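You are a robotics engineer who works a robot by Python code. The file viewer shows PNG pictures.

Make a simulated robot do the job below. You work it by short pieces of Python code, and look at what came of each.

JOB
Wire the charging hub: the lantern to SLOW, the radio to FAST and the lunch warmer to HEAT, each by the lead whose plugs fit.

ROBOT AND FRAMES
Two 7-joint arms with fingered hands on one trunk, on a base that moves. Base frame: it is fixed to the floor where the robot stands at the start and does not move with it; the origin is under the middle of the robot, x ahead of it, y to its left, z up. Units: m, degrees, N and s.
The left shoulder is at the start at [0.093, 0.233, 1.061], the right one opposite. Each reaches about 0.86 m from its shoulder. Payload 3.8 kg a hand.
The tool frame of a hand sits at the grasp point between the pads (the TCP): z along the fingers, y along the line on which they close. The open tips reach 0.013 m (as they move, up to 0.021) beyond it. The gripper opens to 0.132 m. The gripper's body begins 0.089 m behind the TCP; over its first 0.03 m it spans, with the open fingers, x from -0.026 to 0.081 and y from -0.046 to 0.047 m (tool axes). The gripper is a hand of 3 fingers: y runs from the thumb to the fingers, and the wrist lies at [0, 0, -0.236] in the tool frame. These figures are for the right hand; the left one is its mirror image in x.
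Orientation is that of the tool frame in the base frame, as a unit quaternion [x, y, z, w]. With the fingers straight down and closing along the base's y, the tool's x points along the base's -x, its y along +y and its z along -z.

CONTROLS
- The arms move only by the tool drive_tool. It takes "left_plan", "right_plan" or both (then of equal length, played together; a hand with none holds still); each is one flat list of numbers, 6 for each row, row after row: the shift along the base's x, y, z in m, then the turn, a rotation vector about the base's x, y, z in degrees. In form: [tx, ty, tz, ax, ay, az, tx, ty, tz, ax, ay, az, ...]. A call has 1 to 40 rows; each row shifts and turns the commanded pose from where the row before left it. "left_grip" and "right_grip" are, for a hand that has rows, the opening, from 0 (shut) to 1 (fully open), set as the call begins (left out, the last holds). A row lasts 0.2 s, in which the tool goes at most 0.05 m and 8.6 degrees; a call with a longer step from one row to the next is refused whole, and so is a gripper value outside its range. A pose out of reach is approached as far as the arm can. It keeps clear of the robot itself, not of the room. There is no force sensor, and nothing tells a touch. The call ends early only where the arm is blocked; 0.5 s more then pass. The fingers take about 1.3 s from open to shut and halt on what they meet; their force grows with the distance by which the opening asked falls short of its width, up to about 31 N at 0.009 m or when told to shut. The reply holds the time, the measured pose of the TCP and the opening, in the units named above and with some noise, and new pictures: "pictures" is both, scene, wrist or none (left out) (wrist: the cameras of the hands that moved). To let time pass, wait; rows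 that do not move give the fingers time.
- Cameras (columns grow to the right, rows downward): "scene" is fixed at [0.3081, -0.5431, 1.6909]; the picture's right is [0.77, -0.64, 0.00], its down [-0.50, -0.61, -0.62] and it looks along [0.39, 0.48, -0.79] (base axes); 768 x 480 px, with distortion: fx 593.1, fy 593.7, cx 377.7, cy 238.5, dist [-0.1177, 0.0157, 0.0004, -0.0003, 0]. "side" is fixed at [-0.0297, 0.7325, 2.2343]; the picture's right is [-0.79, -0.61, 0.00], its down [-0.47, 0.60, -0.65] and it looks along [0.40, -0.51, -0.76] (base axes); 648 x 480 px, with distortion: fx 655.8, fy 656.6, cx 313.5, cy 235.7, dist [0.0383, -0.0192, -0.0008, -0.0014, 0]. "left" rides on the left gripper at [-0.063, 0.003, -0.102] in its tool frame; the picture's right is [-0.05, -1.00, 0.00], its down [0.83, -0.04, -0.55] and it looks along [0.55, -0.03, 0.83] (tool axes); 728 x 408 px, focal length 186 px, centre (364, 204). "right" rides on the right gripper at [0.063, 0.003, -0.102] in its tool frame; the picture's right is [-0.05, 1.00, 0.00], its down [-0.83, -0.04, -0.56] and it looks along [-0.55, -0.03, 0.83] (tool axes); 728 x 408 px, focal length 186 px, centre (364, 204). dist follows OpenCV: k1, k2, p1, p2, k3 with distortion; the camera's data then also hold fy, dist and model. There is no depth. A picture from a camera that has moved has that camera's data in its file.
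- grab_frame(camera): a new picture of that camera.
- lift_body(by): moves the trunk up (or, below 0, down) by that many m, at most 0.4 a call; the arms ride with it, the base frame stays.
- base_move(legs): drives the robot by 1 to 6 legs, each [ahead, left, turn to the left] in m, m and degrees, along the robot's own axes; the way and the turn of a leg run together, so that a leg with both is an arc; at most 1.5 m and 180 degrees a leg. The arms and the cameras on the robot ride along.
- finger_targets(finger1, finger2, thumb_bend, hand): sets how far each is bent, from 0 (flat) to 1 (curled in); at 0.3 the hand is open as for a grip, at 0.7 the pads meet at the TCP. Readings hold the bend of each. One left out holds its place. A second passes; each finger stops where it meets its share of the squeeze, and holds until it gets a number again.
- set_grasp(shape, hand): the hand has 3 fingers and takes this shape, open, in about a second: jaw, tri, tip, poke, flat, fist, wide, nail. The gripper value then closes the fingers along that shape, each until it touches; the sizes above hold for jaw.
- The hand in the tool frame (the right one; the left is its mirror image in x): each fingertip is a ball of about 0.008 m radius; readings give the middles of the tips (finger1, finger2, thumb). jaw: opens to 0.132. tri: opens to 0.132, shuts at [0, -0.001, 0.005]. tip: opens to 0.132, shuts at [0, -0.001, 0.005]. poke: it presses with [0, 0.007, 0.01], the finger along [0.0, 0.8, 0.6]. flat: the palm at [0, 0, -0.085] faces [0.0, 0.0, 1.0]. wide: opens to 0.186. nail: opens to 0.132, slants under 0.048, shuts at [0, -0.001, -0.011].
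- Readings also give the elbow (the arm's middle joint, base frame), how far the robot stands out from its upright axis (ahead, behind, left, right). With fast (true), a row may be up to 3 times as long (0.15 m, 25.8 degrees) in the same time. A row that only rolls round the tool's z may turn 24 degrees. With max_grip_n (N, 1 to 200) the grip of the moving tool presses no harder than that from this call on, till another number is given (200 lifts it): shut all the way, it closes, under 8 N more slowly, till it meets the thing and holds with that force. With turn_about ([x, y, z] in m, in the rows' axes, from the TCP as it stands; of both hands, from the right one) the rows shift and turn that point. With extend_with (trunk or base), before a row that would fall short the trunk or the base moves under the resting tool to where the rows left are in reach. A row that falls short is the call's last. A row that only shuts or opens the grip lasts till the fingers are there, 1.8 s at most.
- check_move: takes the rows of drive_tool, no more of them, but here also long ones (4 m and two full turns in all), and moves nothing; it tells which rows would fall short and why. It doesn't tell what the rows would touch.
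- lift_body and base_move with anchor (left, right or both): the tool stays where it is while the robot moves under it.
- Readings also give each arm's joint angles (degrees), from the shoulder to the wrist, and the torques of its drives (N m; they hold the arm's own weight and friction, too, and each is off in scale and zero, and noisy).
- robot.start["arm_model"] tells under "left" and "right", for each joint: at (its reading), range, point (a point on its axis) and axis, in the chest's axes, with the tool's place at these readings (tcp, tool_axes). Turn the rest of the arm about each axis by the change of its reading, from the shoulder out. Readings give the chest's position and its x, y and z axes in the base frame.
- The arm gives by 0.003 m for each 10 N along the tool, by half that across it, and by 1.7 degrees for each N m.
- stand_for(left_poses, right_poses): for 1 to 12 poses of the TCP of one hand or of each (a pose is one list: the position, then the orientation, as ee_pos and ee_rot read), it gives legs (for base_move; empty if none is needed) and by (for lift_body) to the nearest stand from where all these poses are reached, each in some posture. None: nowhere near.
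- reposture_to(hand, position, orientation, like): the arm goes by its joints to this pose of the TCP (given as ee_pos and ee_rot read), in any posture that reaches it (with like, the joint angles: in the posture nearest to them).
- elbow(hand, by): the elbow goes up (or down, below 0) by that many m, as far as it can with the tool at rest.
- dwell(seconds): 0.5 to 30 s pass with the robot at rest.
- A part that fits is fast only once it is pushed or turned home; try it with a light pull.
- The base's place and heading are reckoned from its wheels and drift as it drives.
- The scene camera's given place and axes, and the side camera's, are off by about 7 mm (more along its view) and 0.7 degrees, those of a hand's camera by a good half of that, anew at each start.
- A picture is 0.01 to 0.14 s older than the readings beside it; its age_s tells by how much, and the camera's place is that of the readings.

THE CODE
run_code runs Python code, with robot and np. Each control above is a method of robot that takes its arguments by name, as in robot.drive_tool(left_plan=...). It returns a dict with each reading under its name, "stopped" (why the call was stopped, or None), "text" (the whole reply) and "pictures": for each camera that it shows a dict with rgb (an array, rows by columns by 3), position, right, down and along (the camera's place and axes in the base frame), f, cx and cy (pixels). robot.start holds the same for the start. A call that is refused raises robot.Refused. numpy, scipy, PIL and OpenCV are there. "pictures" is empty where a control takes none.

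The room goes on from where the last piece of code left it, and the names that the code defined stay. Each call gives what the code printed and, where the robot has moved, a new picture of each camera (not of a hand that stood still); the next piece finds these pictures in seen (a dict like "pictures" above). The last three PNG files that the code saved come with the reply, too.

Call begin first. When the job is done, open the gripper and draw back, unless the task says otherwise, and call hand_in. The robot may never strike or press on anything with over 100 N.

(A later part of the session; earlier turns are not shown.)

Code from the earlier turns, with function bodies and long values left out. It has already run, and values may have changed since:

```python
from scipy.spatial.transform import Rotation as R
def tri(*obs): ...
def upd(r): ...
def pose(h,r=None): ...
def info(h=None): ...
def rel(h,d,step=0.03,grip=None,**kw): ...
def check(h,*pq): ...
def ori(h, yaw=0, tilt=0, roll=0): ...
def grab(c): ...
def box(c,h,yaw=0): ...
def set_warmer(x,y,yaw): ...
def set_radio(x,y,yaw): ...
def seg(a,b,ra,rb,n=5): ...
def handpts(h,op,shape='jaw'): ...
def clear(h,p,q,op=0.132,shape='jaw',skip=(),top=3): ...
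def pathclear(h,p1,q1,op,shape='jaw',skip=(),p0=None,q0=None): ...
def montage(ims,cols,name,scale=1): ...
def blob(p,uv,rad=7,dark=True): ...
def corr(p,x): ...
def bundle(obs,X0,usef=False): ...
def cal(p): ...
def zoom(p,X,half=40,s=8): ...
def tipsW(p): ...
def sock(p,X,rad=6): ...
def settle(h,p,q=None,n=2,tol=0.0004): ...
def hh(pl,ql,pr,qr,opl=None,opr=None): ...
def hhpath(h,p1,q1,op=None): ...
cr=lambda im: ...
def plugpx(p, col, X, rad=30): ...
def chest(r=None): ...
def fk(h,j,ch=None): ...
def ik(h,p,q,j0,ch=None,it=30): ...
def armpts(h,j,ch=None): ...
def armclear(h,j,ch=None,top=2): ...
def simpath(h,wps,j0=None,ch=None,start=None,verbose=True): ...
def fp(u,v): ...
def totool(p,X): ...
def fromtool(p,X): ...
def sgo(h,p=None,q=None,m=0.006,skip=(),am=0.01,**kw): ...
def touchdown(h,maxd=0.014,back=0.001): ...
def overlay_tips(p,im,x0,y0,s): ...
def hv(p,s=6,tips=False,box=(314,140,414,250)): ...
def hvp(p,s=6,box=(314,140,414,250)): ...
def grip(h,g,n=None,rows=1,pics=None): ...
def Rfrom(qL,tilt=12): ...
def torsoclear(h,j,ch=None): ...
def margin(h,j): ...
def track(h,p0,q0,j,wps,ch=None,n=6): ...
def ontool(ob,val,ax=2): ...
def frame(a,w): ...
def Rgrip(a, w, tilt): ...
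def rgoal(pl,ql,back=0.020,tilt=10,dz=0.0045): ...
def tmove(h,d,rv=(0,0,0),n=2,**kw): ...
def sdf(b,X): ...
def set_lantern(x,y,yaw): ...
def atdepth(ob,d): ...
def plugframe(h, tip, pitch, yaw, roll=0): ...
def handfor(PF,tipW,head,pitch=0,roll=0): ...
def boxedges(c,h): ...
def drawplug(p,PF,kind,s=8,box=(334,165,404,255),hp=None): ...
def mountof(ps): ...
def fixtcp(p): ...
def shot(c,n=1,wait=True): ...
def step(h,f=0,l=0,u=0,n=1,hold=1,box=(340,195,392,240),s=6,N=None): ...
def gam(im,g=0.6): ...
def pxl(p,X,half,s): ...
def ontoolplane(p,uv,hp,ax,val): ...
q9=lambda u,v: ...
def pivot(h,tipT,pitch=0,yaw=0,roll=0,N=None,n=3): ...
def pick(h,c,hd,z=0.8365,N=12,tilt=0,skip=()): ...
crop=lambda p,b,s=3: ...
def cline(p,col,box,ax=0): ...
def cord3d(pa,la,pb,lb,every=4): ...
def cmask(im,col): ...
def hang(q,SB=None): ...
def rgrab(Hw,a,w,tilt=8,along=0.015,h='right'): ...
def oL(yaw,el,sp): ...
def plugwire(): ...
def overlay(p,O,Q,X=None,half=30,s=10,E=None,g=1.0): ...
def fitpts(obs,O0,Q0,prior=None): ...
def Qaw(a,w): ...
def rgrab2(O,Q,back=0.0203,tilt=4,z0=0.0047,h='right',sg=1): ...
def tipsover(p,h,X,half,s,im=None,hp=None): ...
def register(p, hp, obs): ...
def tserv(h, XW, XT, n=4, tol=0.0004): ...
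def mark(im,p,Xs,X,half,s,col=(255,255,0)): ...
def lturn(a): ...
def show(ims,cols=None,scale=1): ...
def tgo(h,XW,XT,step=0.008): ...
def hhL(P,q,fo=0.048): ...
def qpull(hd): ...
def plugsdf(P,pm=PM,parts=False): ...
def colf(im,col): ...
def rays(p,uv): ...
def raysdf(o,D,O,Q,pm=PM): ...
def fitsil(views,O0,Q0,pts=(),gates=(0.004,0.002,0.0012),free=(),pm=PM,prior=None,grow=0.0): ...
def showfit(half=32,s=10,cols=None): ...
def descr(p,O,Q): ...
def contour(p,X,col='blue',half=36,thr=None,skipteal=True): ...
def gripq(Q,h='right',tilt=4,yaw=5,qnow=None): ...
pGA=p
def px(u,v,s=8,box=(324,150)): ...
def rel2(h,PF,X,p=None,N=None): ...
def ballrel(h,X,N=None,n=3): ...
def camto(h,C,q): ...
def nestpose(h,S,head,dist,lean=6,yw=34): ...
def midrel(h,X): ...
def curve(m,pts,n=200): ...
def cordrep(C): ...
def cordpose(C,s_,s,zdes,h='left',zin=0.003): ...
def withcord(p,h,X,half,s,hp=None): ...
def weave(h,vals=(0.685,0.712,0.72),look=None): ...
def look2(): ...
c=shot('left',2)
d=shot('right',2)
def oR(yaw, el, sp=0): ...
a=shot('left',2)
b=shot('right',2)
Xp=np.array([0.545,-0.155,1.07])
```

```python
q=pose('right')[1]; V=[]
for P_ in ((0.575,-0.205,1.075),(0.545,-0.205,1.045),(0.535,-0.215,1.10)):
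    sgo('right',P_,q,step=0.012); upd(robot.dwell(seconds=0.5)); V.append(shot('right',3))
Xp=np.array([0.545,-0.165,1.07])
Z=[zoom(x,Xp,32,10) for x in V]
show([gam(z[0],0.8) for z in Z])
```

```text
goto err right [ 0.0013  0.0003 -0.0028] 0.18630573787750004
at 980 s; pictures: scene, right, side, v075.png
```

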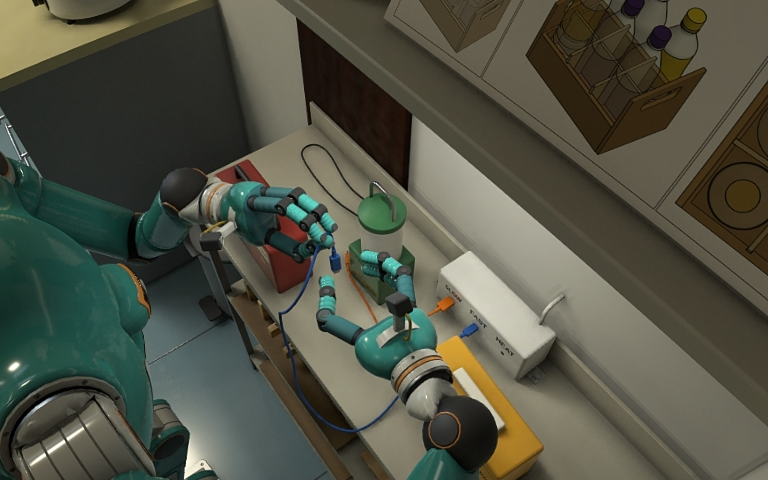

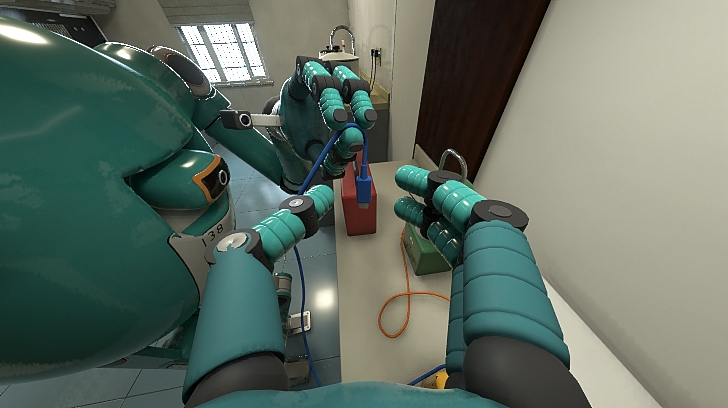

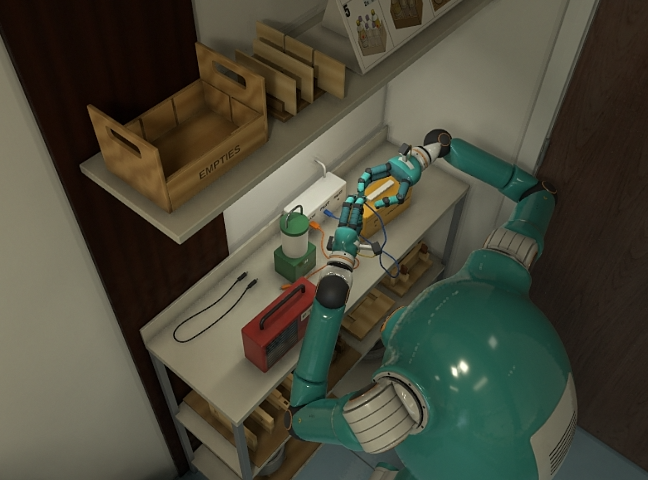

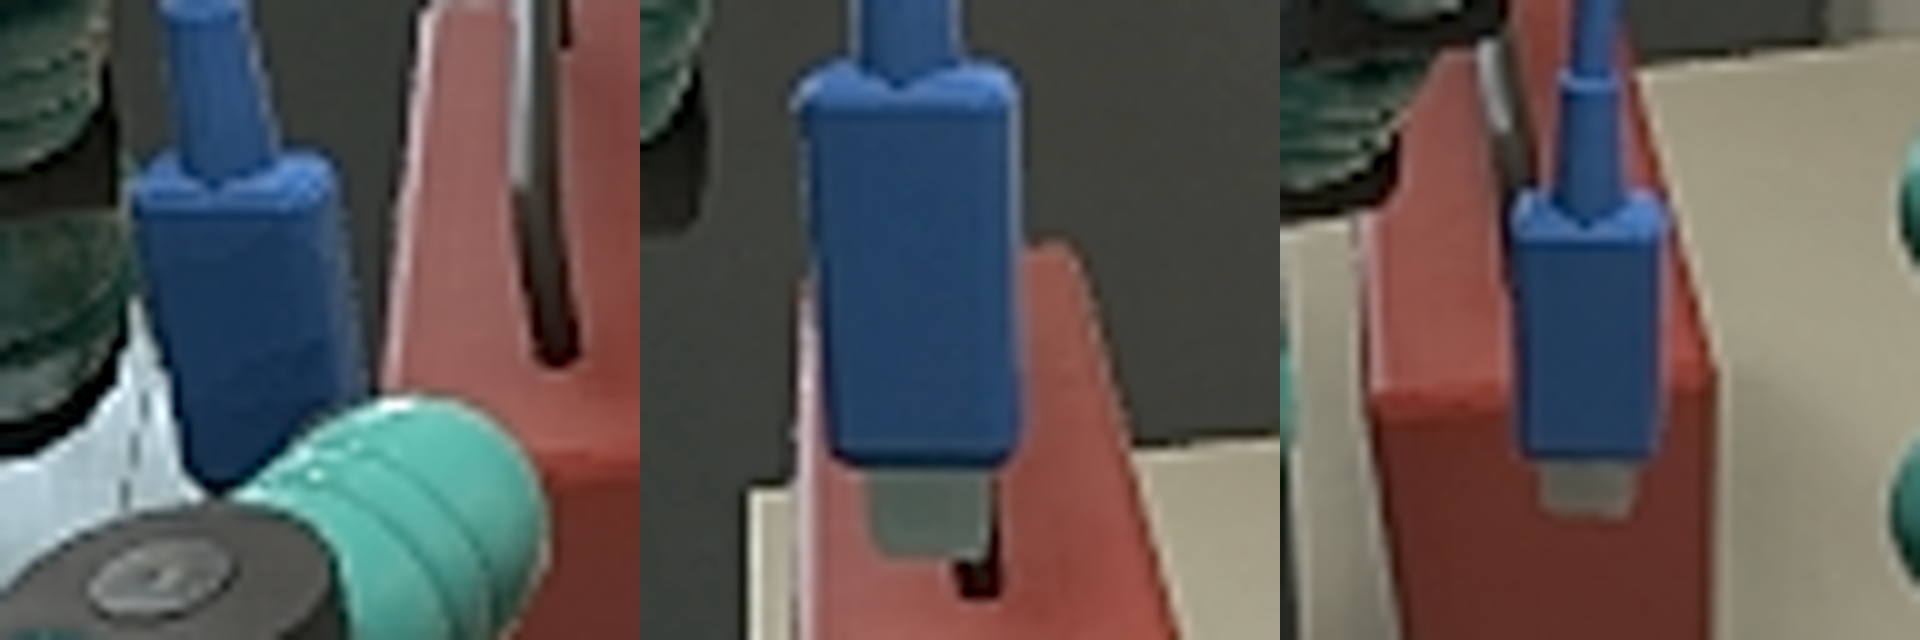

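```python
m=[z[1] for z in Z]
def pk(i,u,v): return m[i](u-640*i,v)
nb=tri(pk(0,226,210),pk(1,903,106),pk(2,1587,240)); nf=tri(pk(1,922,468),pk(2,1586,462)); tp=tri(pk(1,928,558),pk(2,1588,517)); vn=tri(pk(0,220,190),pk(1,900,88),pk(2,1586,228))
print(nb,nf,tp,vn,sep='\n'); print(np.linalg.norm(nf[0]-nb[0]),np.linalg.norm(tp[0]-nf[0]))
# plug frame: origin back-face centre, x to the tip, z toward the camera-side flat
def cwire(L=0.0235,Wd=0.0124,T=0.0062):
    return list(boxedges(np.array([L/2,0,0]),np.array([L,Wd,T])/2))+list(boxedges(np.array([L+0.0033,0,0]),np.array([0.0066,0.0083,0.0025])/2))+[(np.array([0,0,0]),np.array([-0.0115,0,0]))]
L_,W_,T_=0.0235,0.0056,0.0031
Q0=q*ori('right',0,0).inv()
obs=[(pk(0,138,208),(0.0004,-W_,T_)),(pk(0,316,212),(0.0004,W_,T_)),(pk(1,806,106),(0.0004,-W_,T_)),(pk(1,1003,108),(0.0004,W_,T_)),(pk(2,1520,240),(0.0004,-W_,T_)),(pk(2,1654,240),(0.0004,W_,T_)),
     (pk(1,836,466),(L_,-W_,T_)),(pk(1,1008,468),(L_,W_,T_)),(pk(2,1524,461),(L_,-W_,T_)),(pk(2,1648,462),(L_,W_,T_)),(pk(1,928,558),(L_+0.0066,0,0.00125)),(pk(2,1588,517),(L_+0.0066,0,0.00125)),
     (pk(0,200,10),(-0.0115,0,0.001)),(pk(2,1590,82),(-0.0115,0,0.001))]
O,Q=fitpts(obs,nb[0],Q0); print(O,(Q0.inv()*Q).as_rotvec(degrees=True),Q.as_matrix().round(2))
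show([overlay(x,O,Q,X=Xp,half=32,s=10,E=cwire(),g=0.8)[0] for x in V])
```

```text
(array([ 0.5415, -0.1765,  1.0878]), [[-0.7, -0.9], [0.6, 0.8], [0.1, 0.2]])
(array([ 0.5396, -0.1804,  1.0672]), [[0.1, -0.1], [-0.1, 0.0]])
(array([ 0.5394, -0.1808,  1.061 ]), [[0.3, -0.1], [-0.2, 0.1]])
(array([ 0.5415, -0.1761,  1.0889]), [[-0.5, -0.6], [0.6, 0.6], [-0.0, 0.1]])
0.021047061883569793 0.006271120077621821
res [-0.3 -1.3 -1.1 -1.5  1.  -0.   0.3  0.2  0.2 -0.1  0.3 -0.   0.5  1.2
  0.1  1.2 -0.3  0.1 -0.3 -0.   0.2  0.  -0.7 -1.1 -0.5 -0.1  0.3  1.4]
[ 0.5421 -0.1735  1.0884] [-1.8025  3.677  -4.1841] [[-0.08  0.99 -0.15]
 [-0.06 -0.15 -0.99]
 [-1.   -0.07  0.07]]
at 980 s; pictures: v076.png
```

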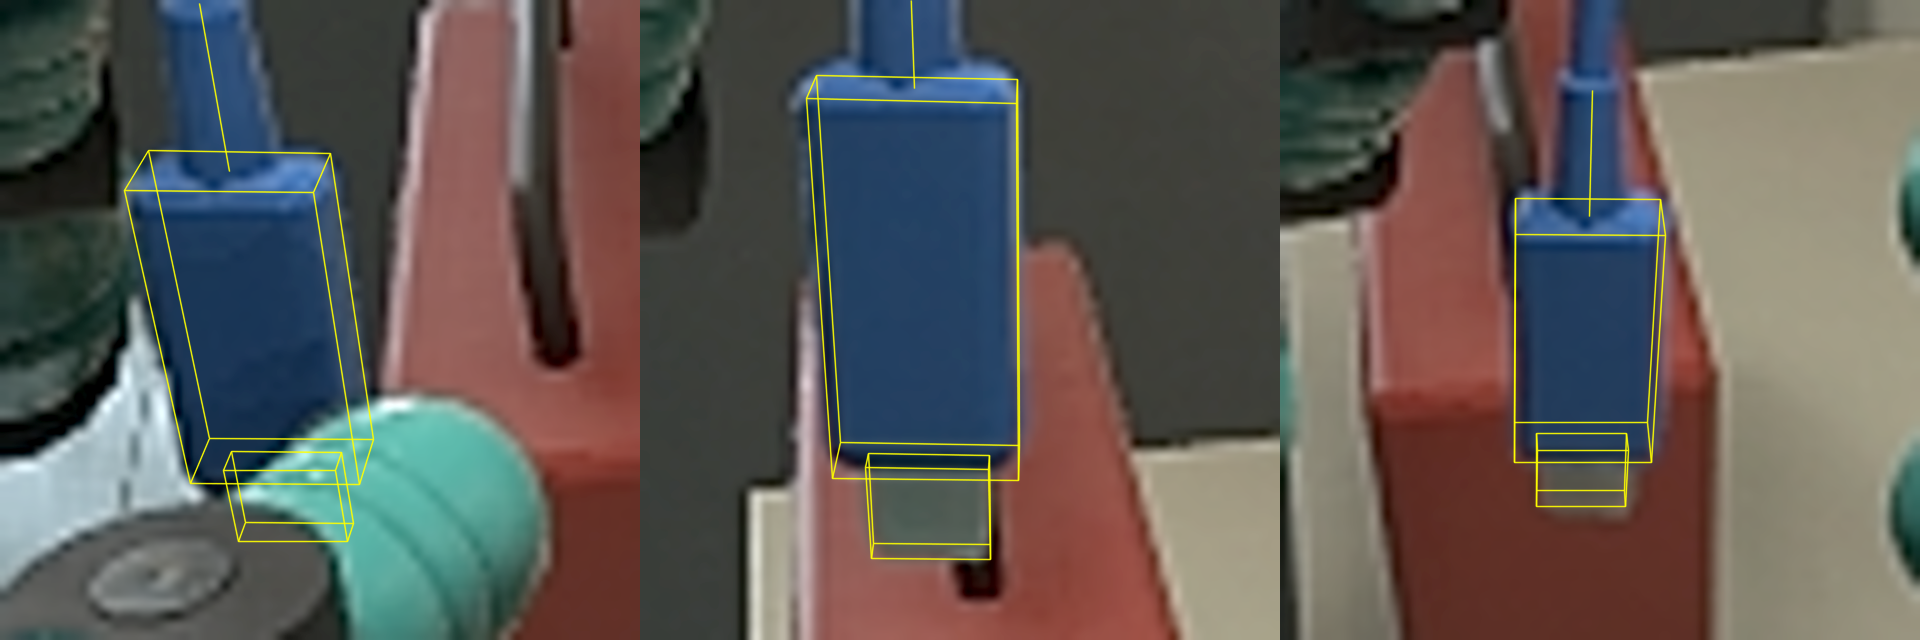

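```python
grip('right',0.17,12)
qg=oR(81,11.5,0); print((qg.inv()*Q*ori('right',0,0)).as_rotvec(degrees=True), qg.inv().apply(Q.apply([1,0,0])))
OT=np.array([0.0065,0.0003,0.0043])
P=O-qg.apply(OT); print(hh(*pose('left'),P,qg,0.004,0.022))
sgo('right',P-qg.apply([0,0,0.035]),qg,step=0.01); 
p1=tserv('right',O,OT+[0,0,0.016],n=2,tol=0.0007); pl=shot('left',2)
show([hv(p1,6,box=(304,130,424,250)),gam(tipsover(pl,'right',O,90,4,hp=p1),0.7)])
```

```text
grip 0.0221 [[0.0119, 0.0188, 0.0054], [-0.0128, 0.0199, 0.0057], [-0.0002, -0.0191, 0.0039]] [0.63, 0.63, 0.63]
[0.8635 7.4605 3.9907] [-0.9891 -0.0704  0.1292]
0.005329061850566667
at [0.0064 0.0016 0.0211]
at 986 s; pictures: scene, right, side, v077.png
```

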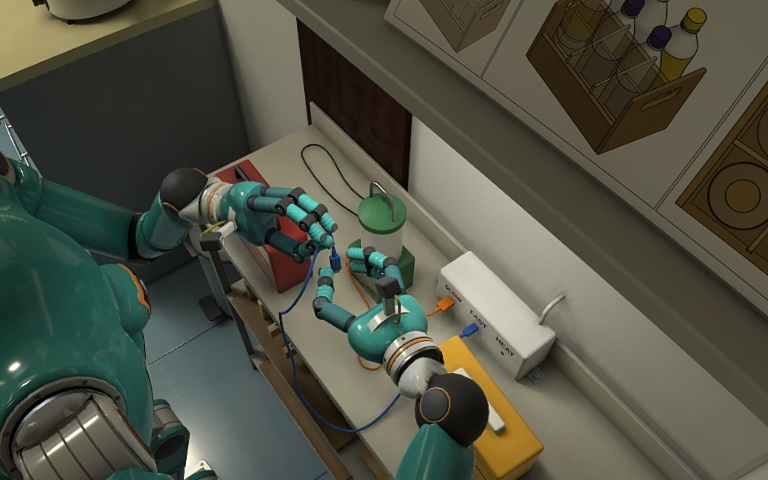

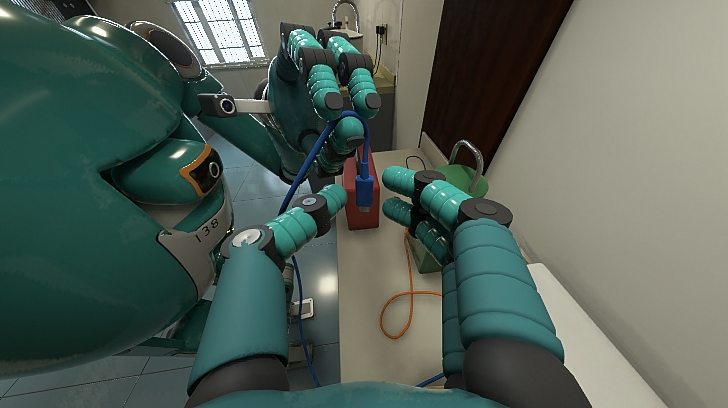

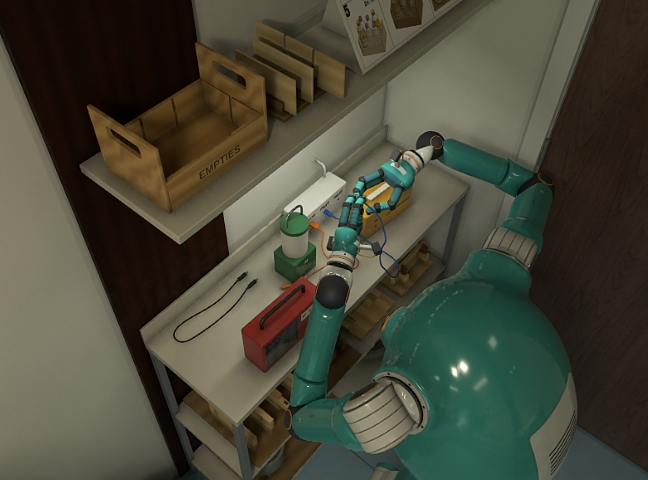

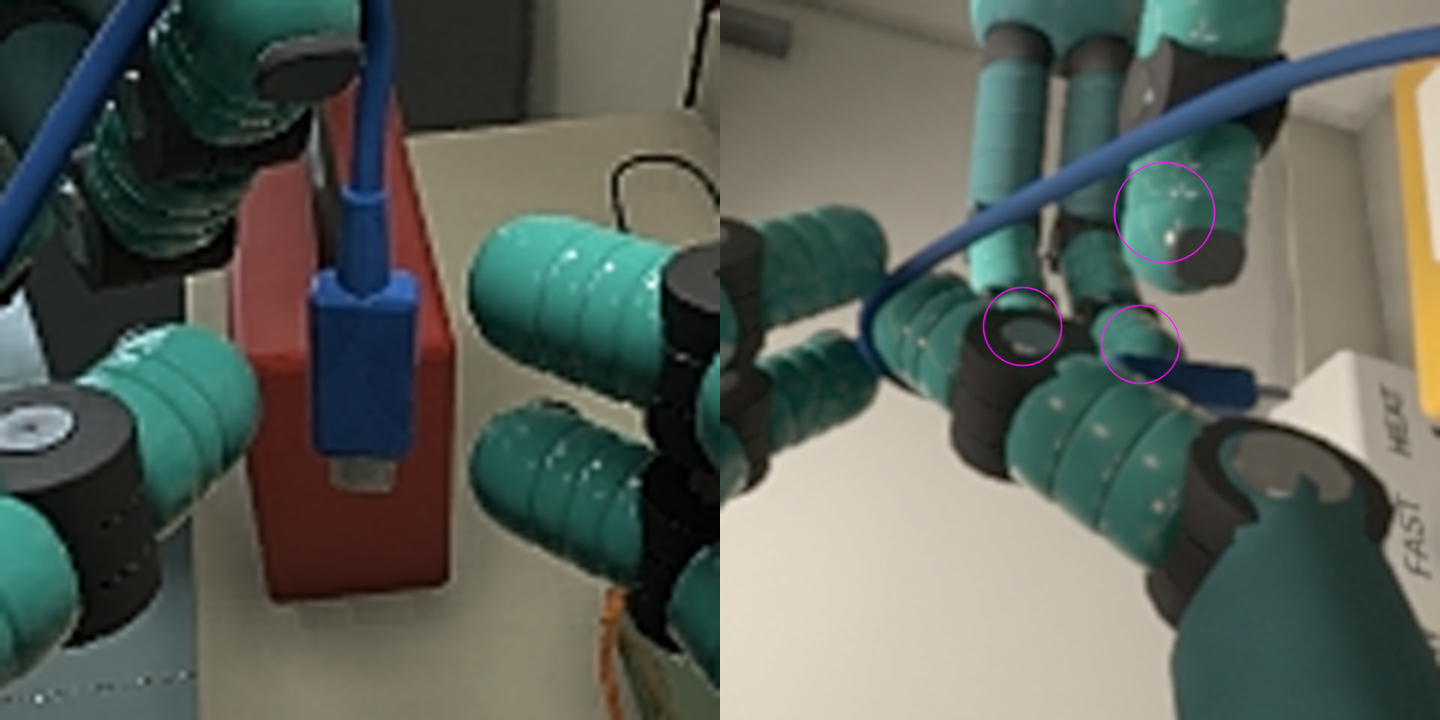

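```python
tgo('right',O,OT,step=0.005); pA=tserv('right',O,OT,n=2,tol=0.0006); pA=shot('right',4)
tmove('right',[-0.04,0,0],n=5); upd(robot.dwell(seconds=0.5)); pB=shot('right',4)
tmove('right',[0.04,0,0],n=5); upd(robot.dwell(seconds=0.5)); pC=shot('right',4)
Z=[zoom(x,O+[0,0,-0.01],32,10) for x in (pA,pB,pC)]; m=[z[1] for z in Z]
print(totool(pA,O),totool(pC,O))
show([gam(z[0],0.8) for z in Z])
```

```text
at [0.0054 0.0002 0.0031]
[0.0054 0.0002 0.0031] [ 0.0057 -0.0027  0.0059]
at 995 s; pictures: scene, right, side, v078.png
```

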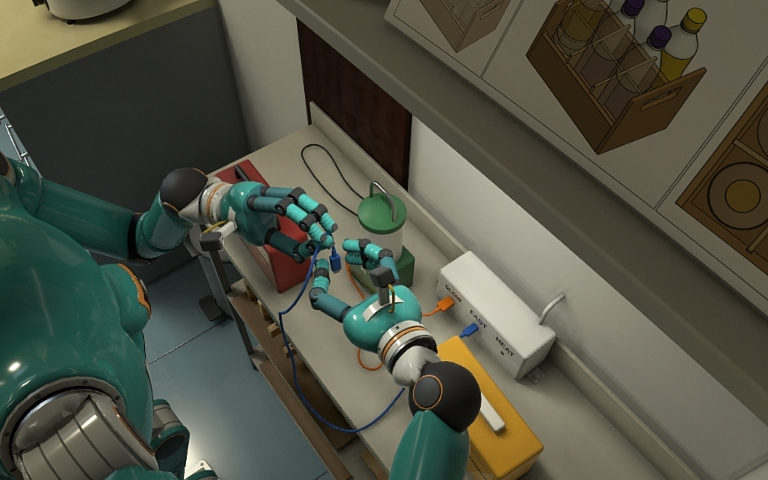

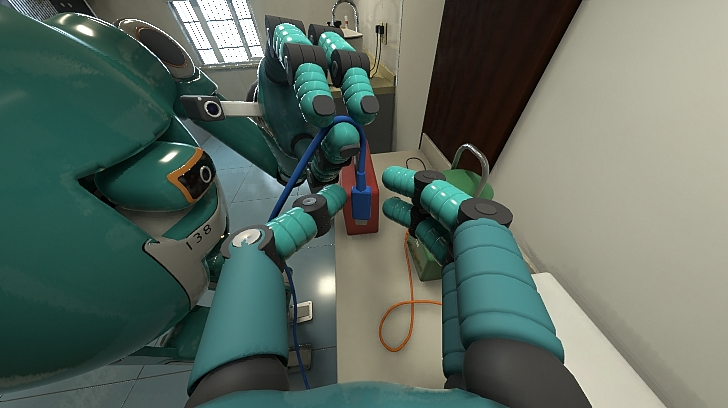

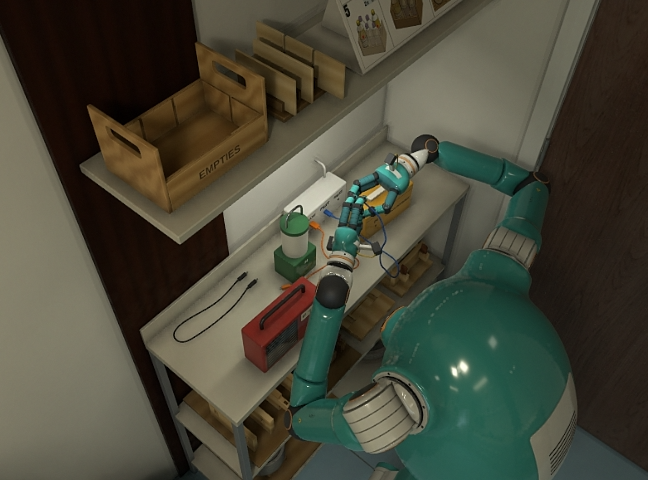

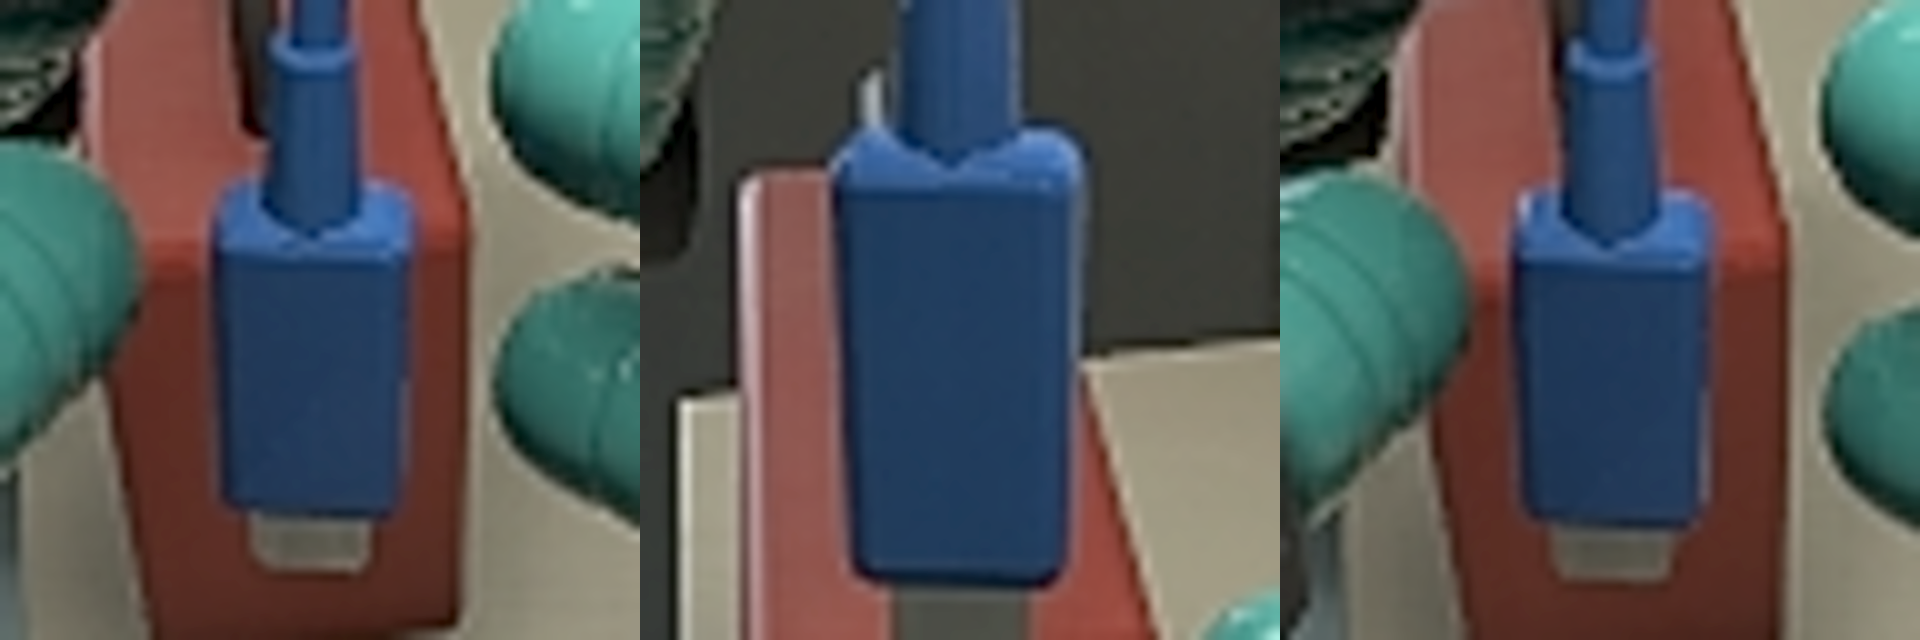

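```python
vn=tri(pk(0,315,236),pk(1,955,166),pk(2,1612,247)); nb=tri(pk(0,315,260),pk(1,958,190),pk(2,1613,268)); nf=tri(pk(0,310,516),pk(1,960,587),pk(2,1612,529))
print(vn,nb,nf,sep='\n')
for X in (vn[0],nb[0],nf[0]): print(totool(pA,X).round(4),totool(pC,X).round(4))
d=qg.inv().apply(nf[0]-nb[0]); print(np.linalg.norm(d),'pitch',np.degrees(np.arctan2(d[2],-d[0])),'yaw',np.degrees(np.arctan2(d[1],-d[0])))
print('A px',pk(0,315,236)[1],pk(0,315,260)[1],pk(0,310,516)[1],pk(0,310,572)[1])
```

```text
(array([ 0.5419, -0.1753,  1.088 ]), [[0.7, 0.2], [0.1, 0.0], [-0.7, -0.3]])
(array([ 0.5418, -0.1767,  1.0873]), [[0.8, 0.1], [-0.1, 0.1], [-0.7, -0.1]])
(array([ 0.5401, -0.1792,  1.0652]), [[0.8, 0.5], [-0.2, 0.1], [-0.6, -0.5]])
[0.0046 0.0003 0.0015] [ 0.0049 -0.0027  0.0042]
[0.0037 0.0003 0.0002] [ 0.004  -0.0026  0.003 ]
[-0.0185 -0.0009  0.002 ] [-0.0183 -0.0039  0.0048]
0.022339633846925545 pitch 4.564392300794103 yaw -3.279862087026385
A px (364.05, 193.15) (364.05, 195.55) (363.55, 221.15) (363.55, 226.75)
at 995 s; pictures: none, as the robot has not moved
```

```python
p=tserv('right',nb[0],[0.0051,0.0005,0.001],n=4,tol=0.0005)
show([hv(p,8,box=(324,150,404,250)),hv(pGA,8,box=(324,150,404,250))])
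```

```text
at [0.0048 0.0002 0.0001]
at 1000 s; pictures: scene, side, v079.png
```

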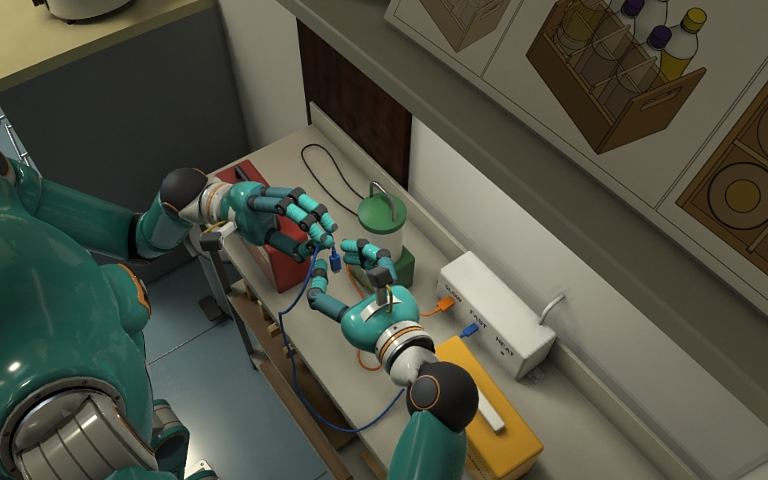

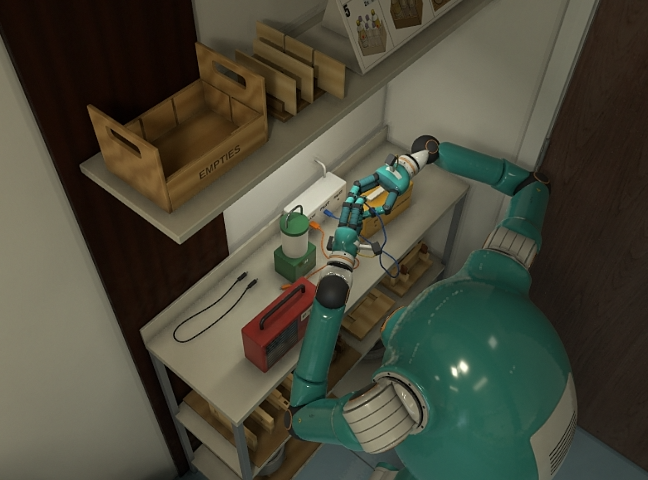

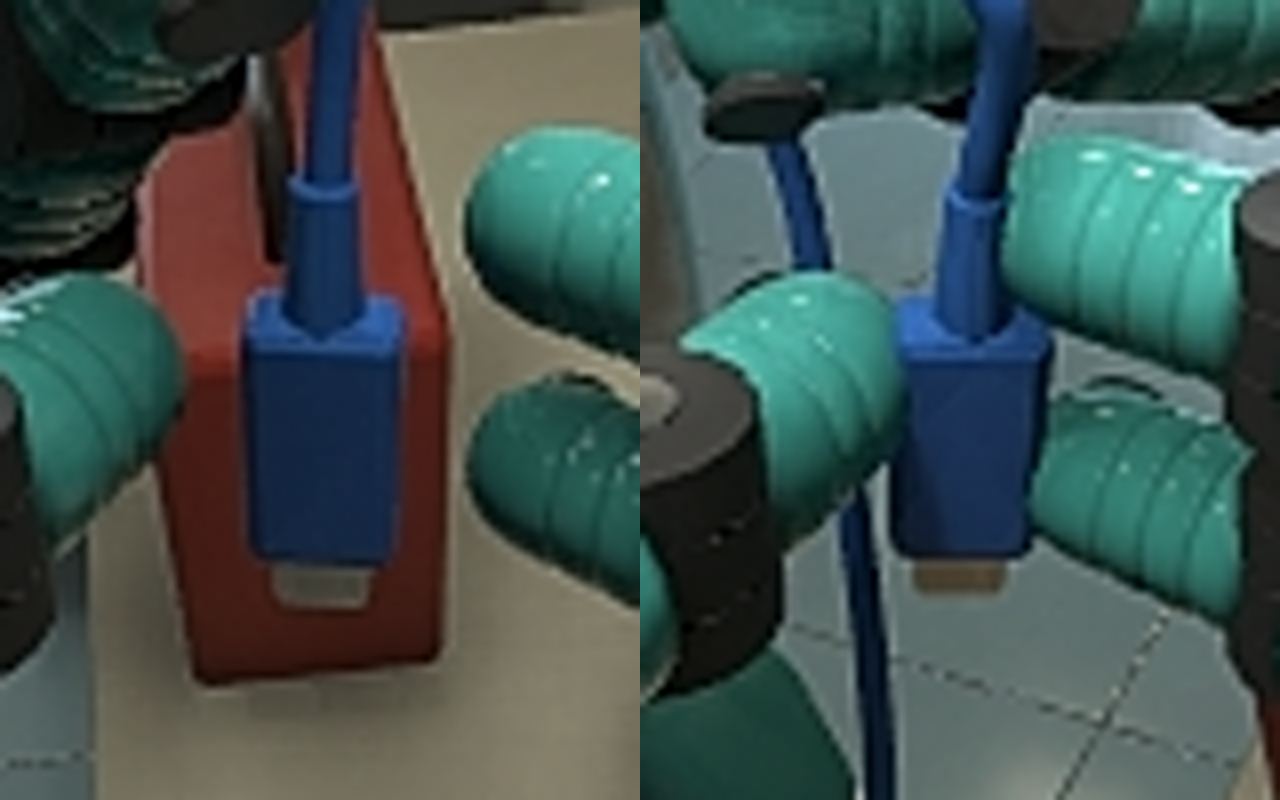

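```python
grip('right',0.135,6); grip('right',0,6); p2=shot('right',1); grip('right',0,12); p=shot('right',2); pGB=p
r=upd(robot.finger_targets(finger1=0.6,finger2=0.6,thumb_bend=0.69,hand='left')); print(r['left_fingertips'])
p3=shot('right',2)
show([hv(x,6,box=(314,100,414,240)) for x in (p2,p,p3)])
```

```text
grip 0.0188 [[0.0116, 0.0174, 0.0054], [-0.0123, 0.0172, 0.0049], [0.0003, -0.0189, 0.0046]] [0.64, 0.65, 0.64]
grip 0.0105 [[0.0119, 0.0109, 0.0057], [-0.012, 0.0119, 0.0047], [-0.0003, -0.0124, 0.003]] [0.69, 0.68, 0.66]
grip 0.0096 [[0.0113, 0.0102, 0.0036], [-0.012, 0.0119, 0.0047], [0.0001, -0.0118, 0.0029]] [0.69, 0.68, 0.67]
[[-0.0117, 0.0241, 0.0053], [0.0122, 0.0231, 0.0055], [0.0001, -0.0113, 0.0039]]
at 1007 s; pictures: scene, right, left, side, v080.png
```

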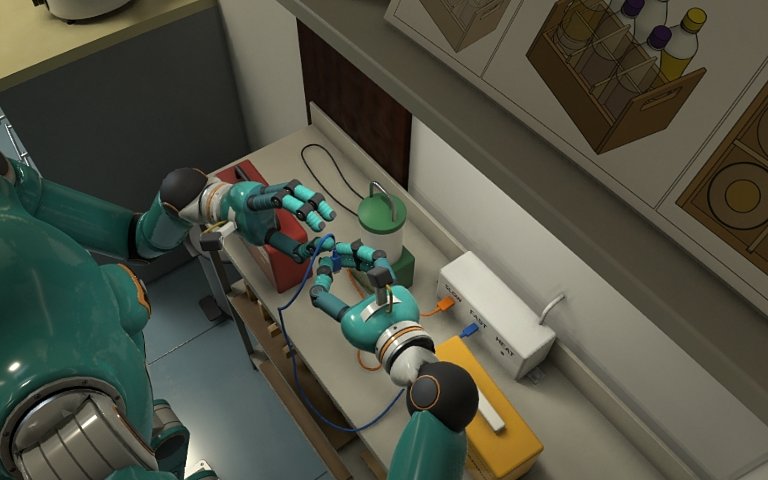

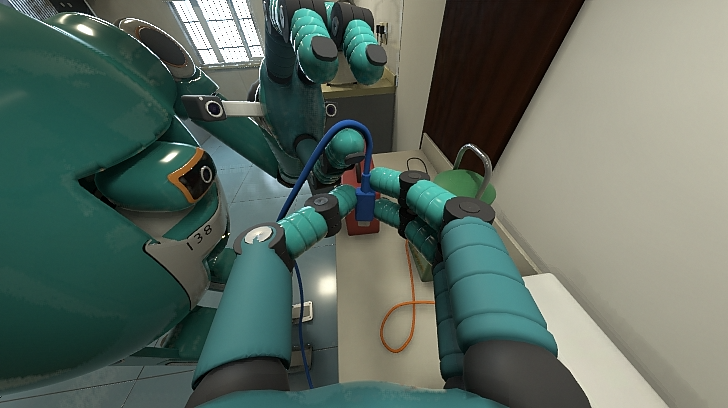

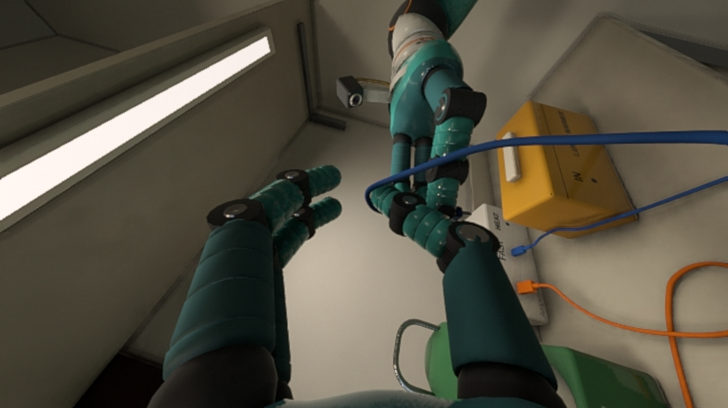

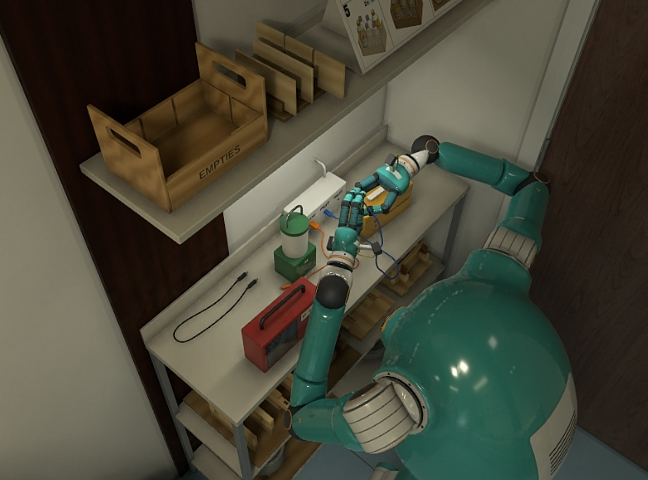

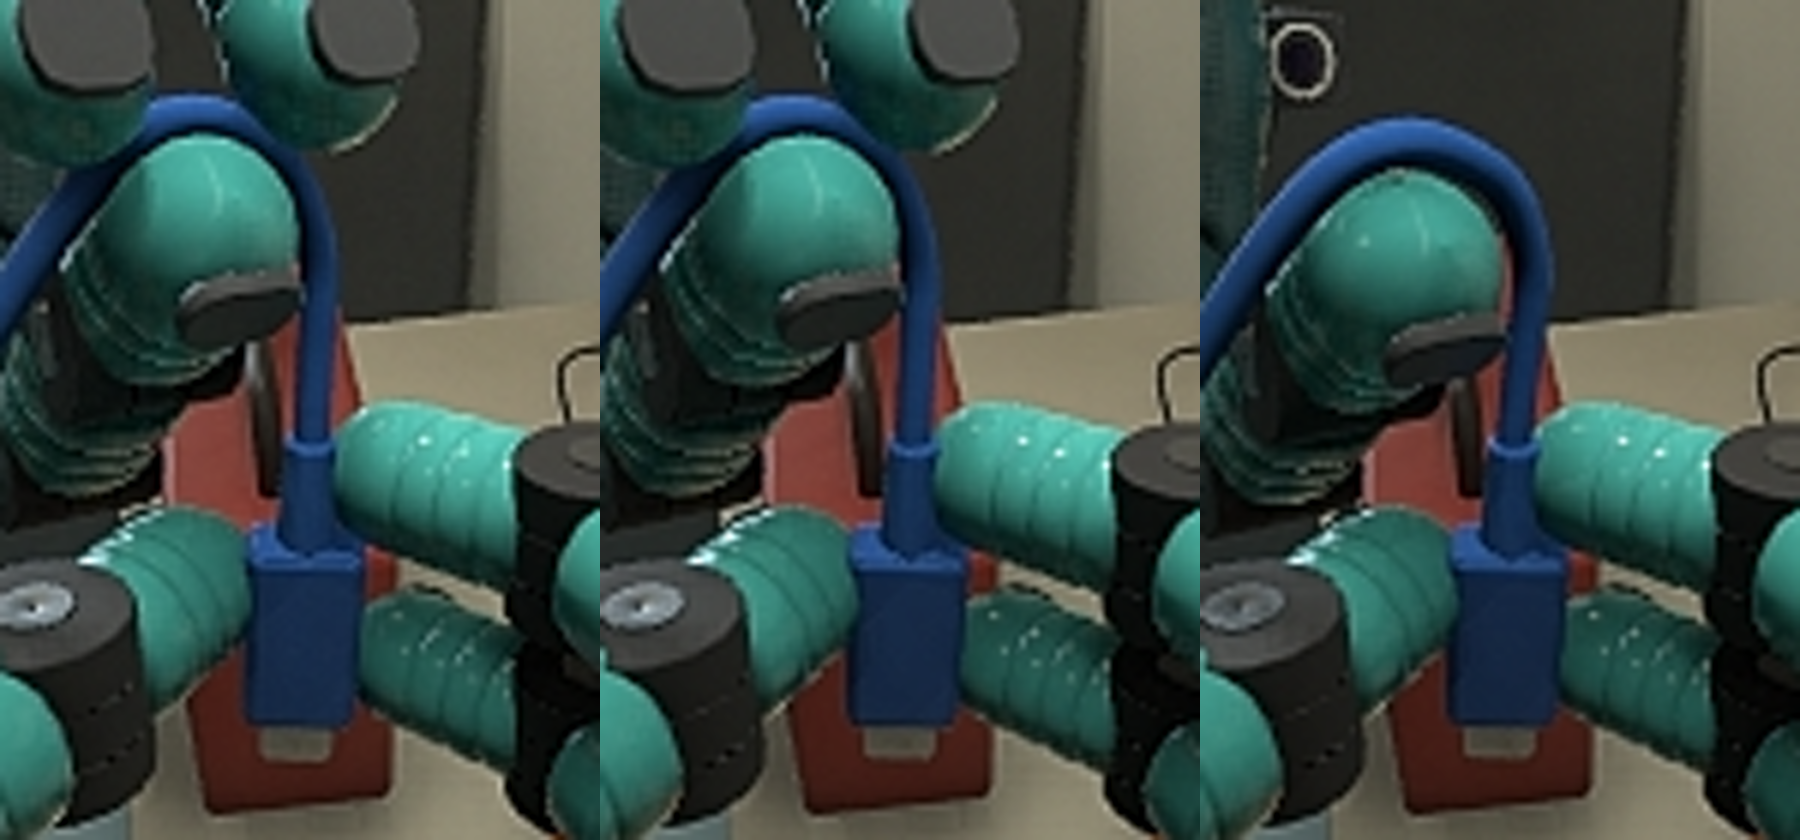

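```python
r=upd(robot.finger_targets(thumb_bend=0.675,hand='left'))
zl=pose('left')[1].apply([0,0,1])
rel('right',zl*0.012+[0,0,0.002],step=0.004); a=shot('right',1)
rel('right',zl*0.02,step=0.005); b=shot('right',1)
rel('right',zl*0.02,step=0.01); c=shot('right',1)
show([hv(x,4,box=(290,90,440,240)) for x in (a,b,c)])
```

```text
at 1014 s; pictures: scene, right, left, side, v081.png
```

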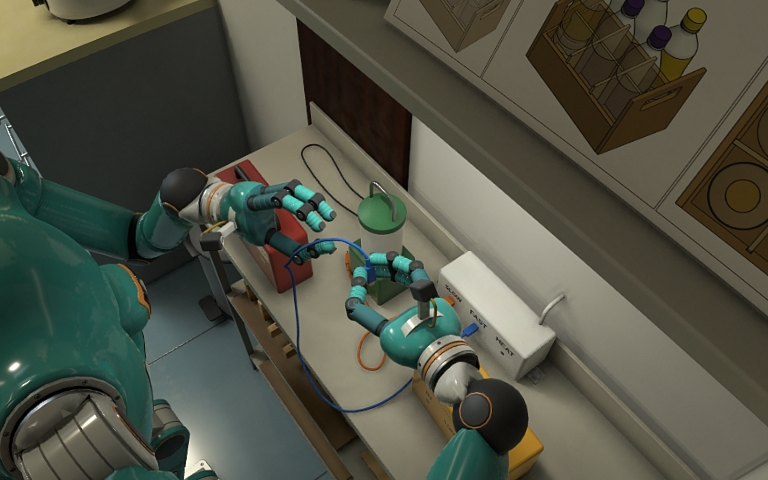

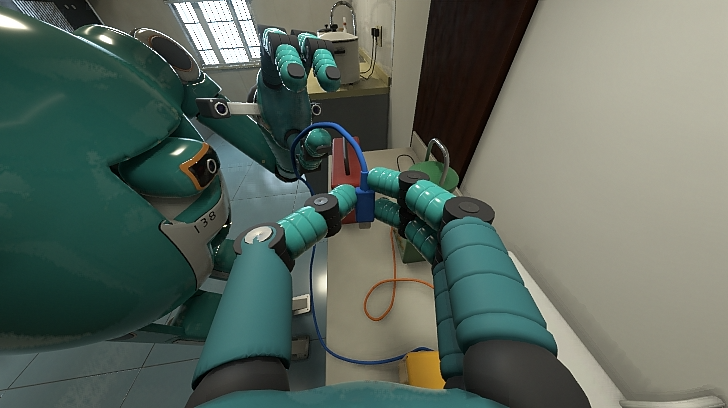

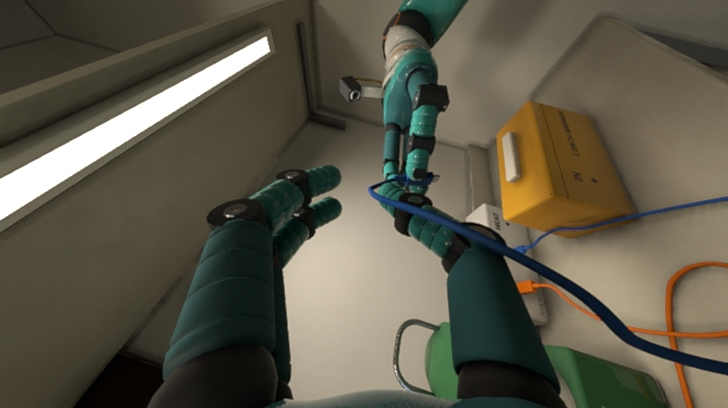

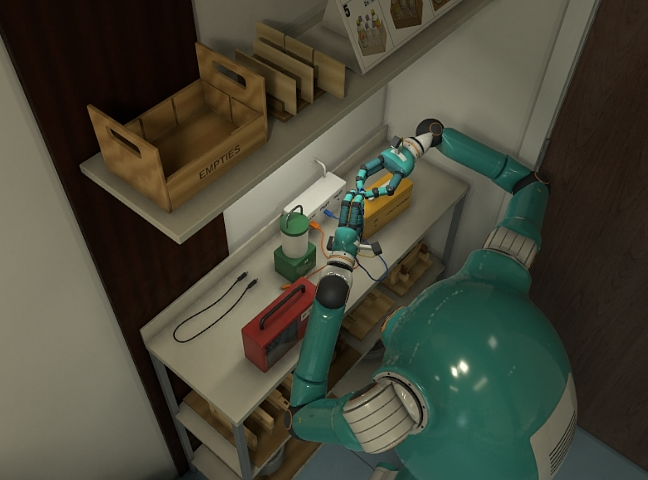

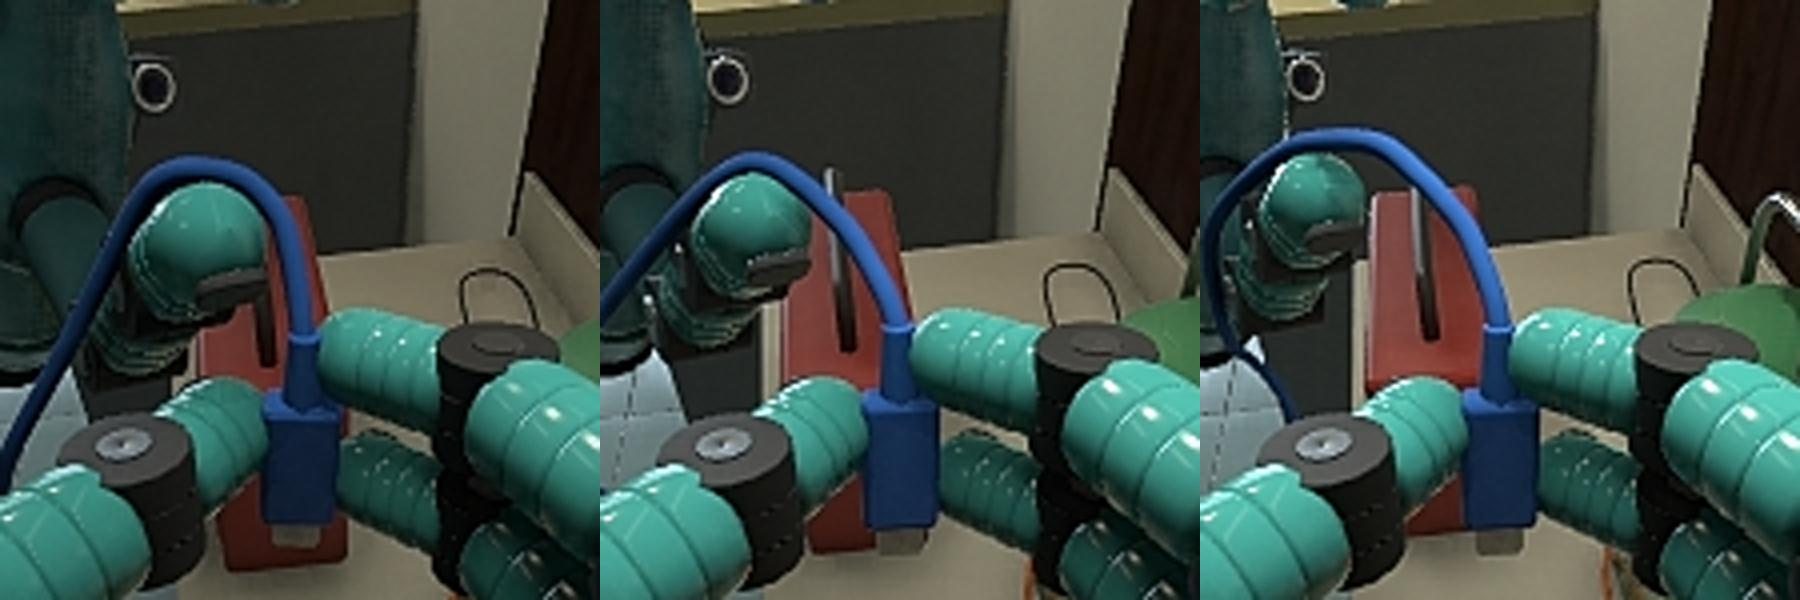

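```python
r=upd(robot.finger_targets(thumb_bend=0.58,hand='left')); a=shot('right',1)
r=upd(robot.finger_targets(thumb_bend=0.45,hand='left')); b=shot('right',1); pl=shot('left',1)
show([hv(x,4,box=(270,90,420,240)) for x in (a,b)]+[hv(pl,2,box=(300,50,600,350))])
```

```text
at 1018 s; pictures: scene, left, side, v082.png
```

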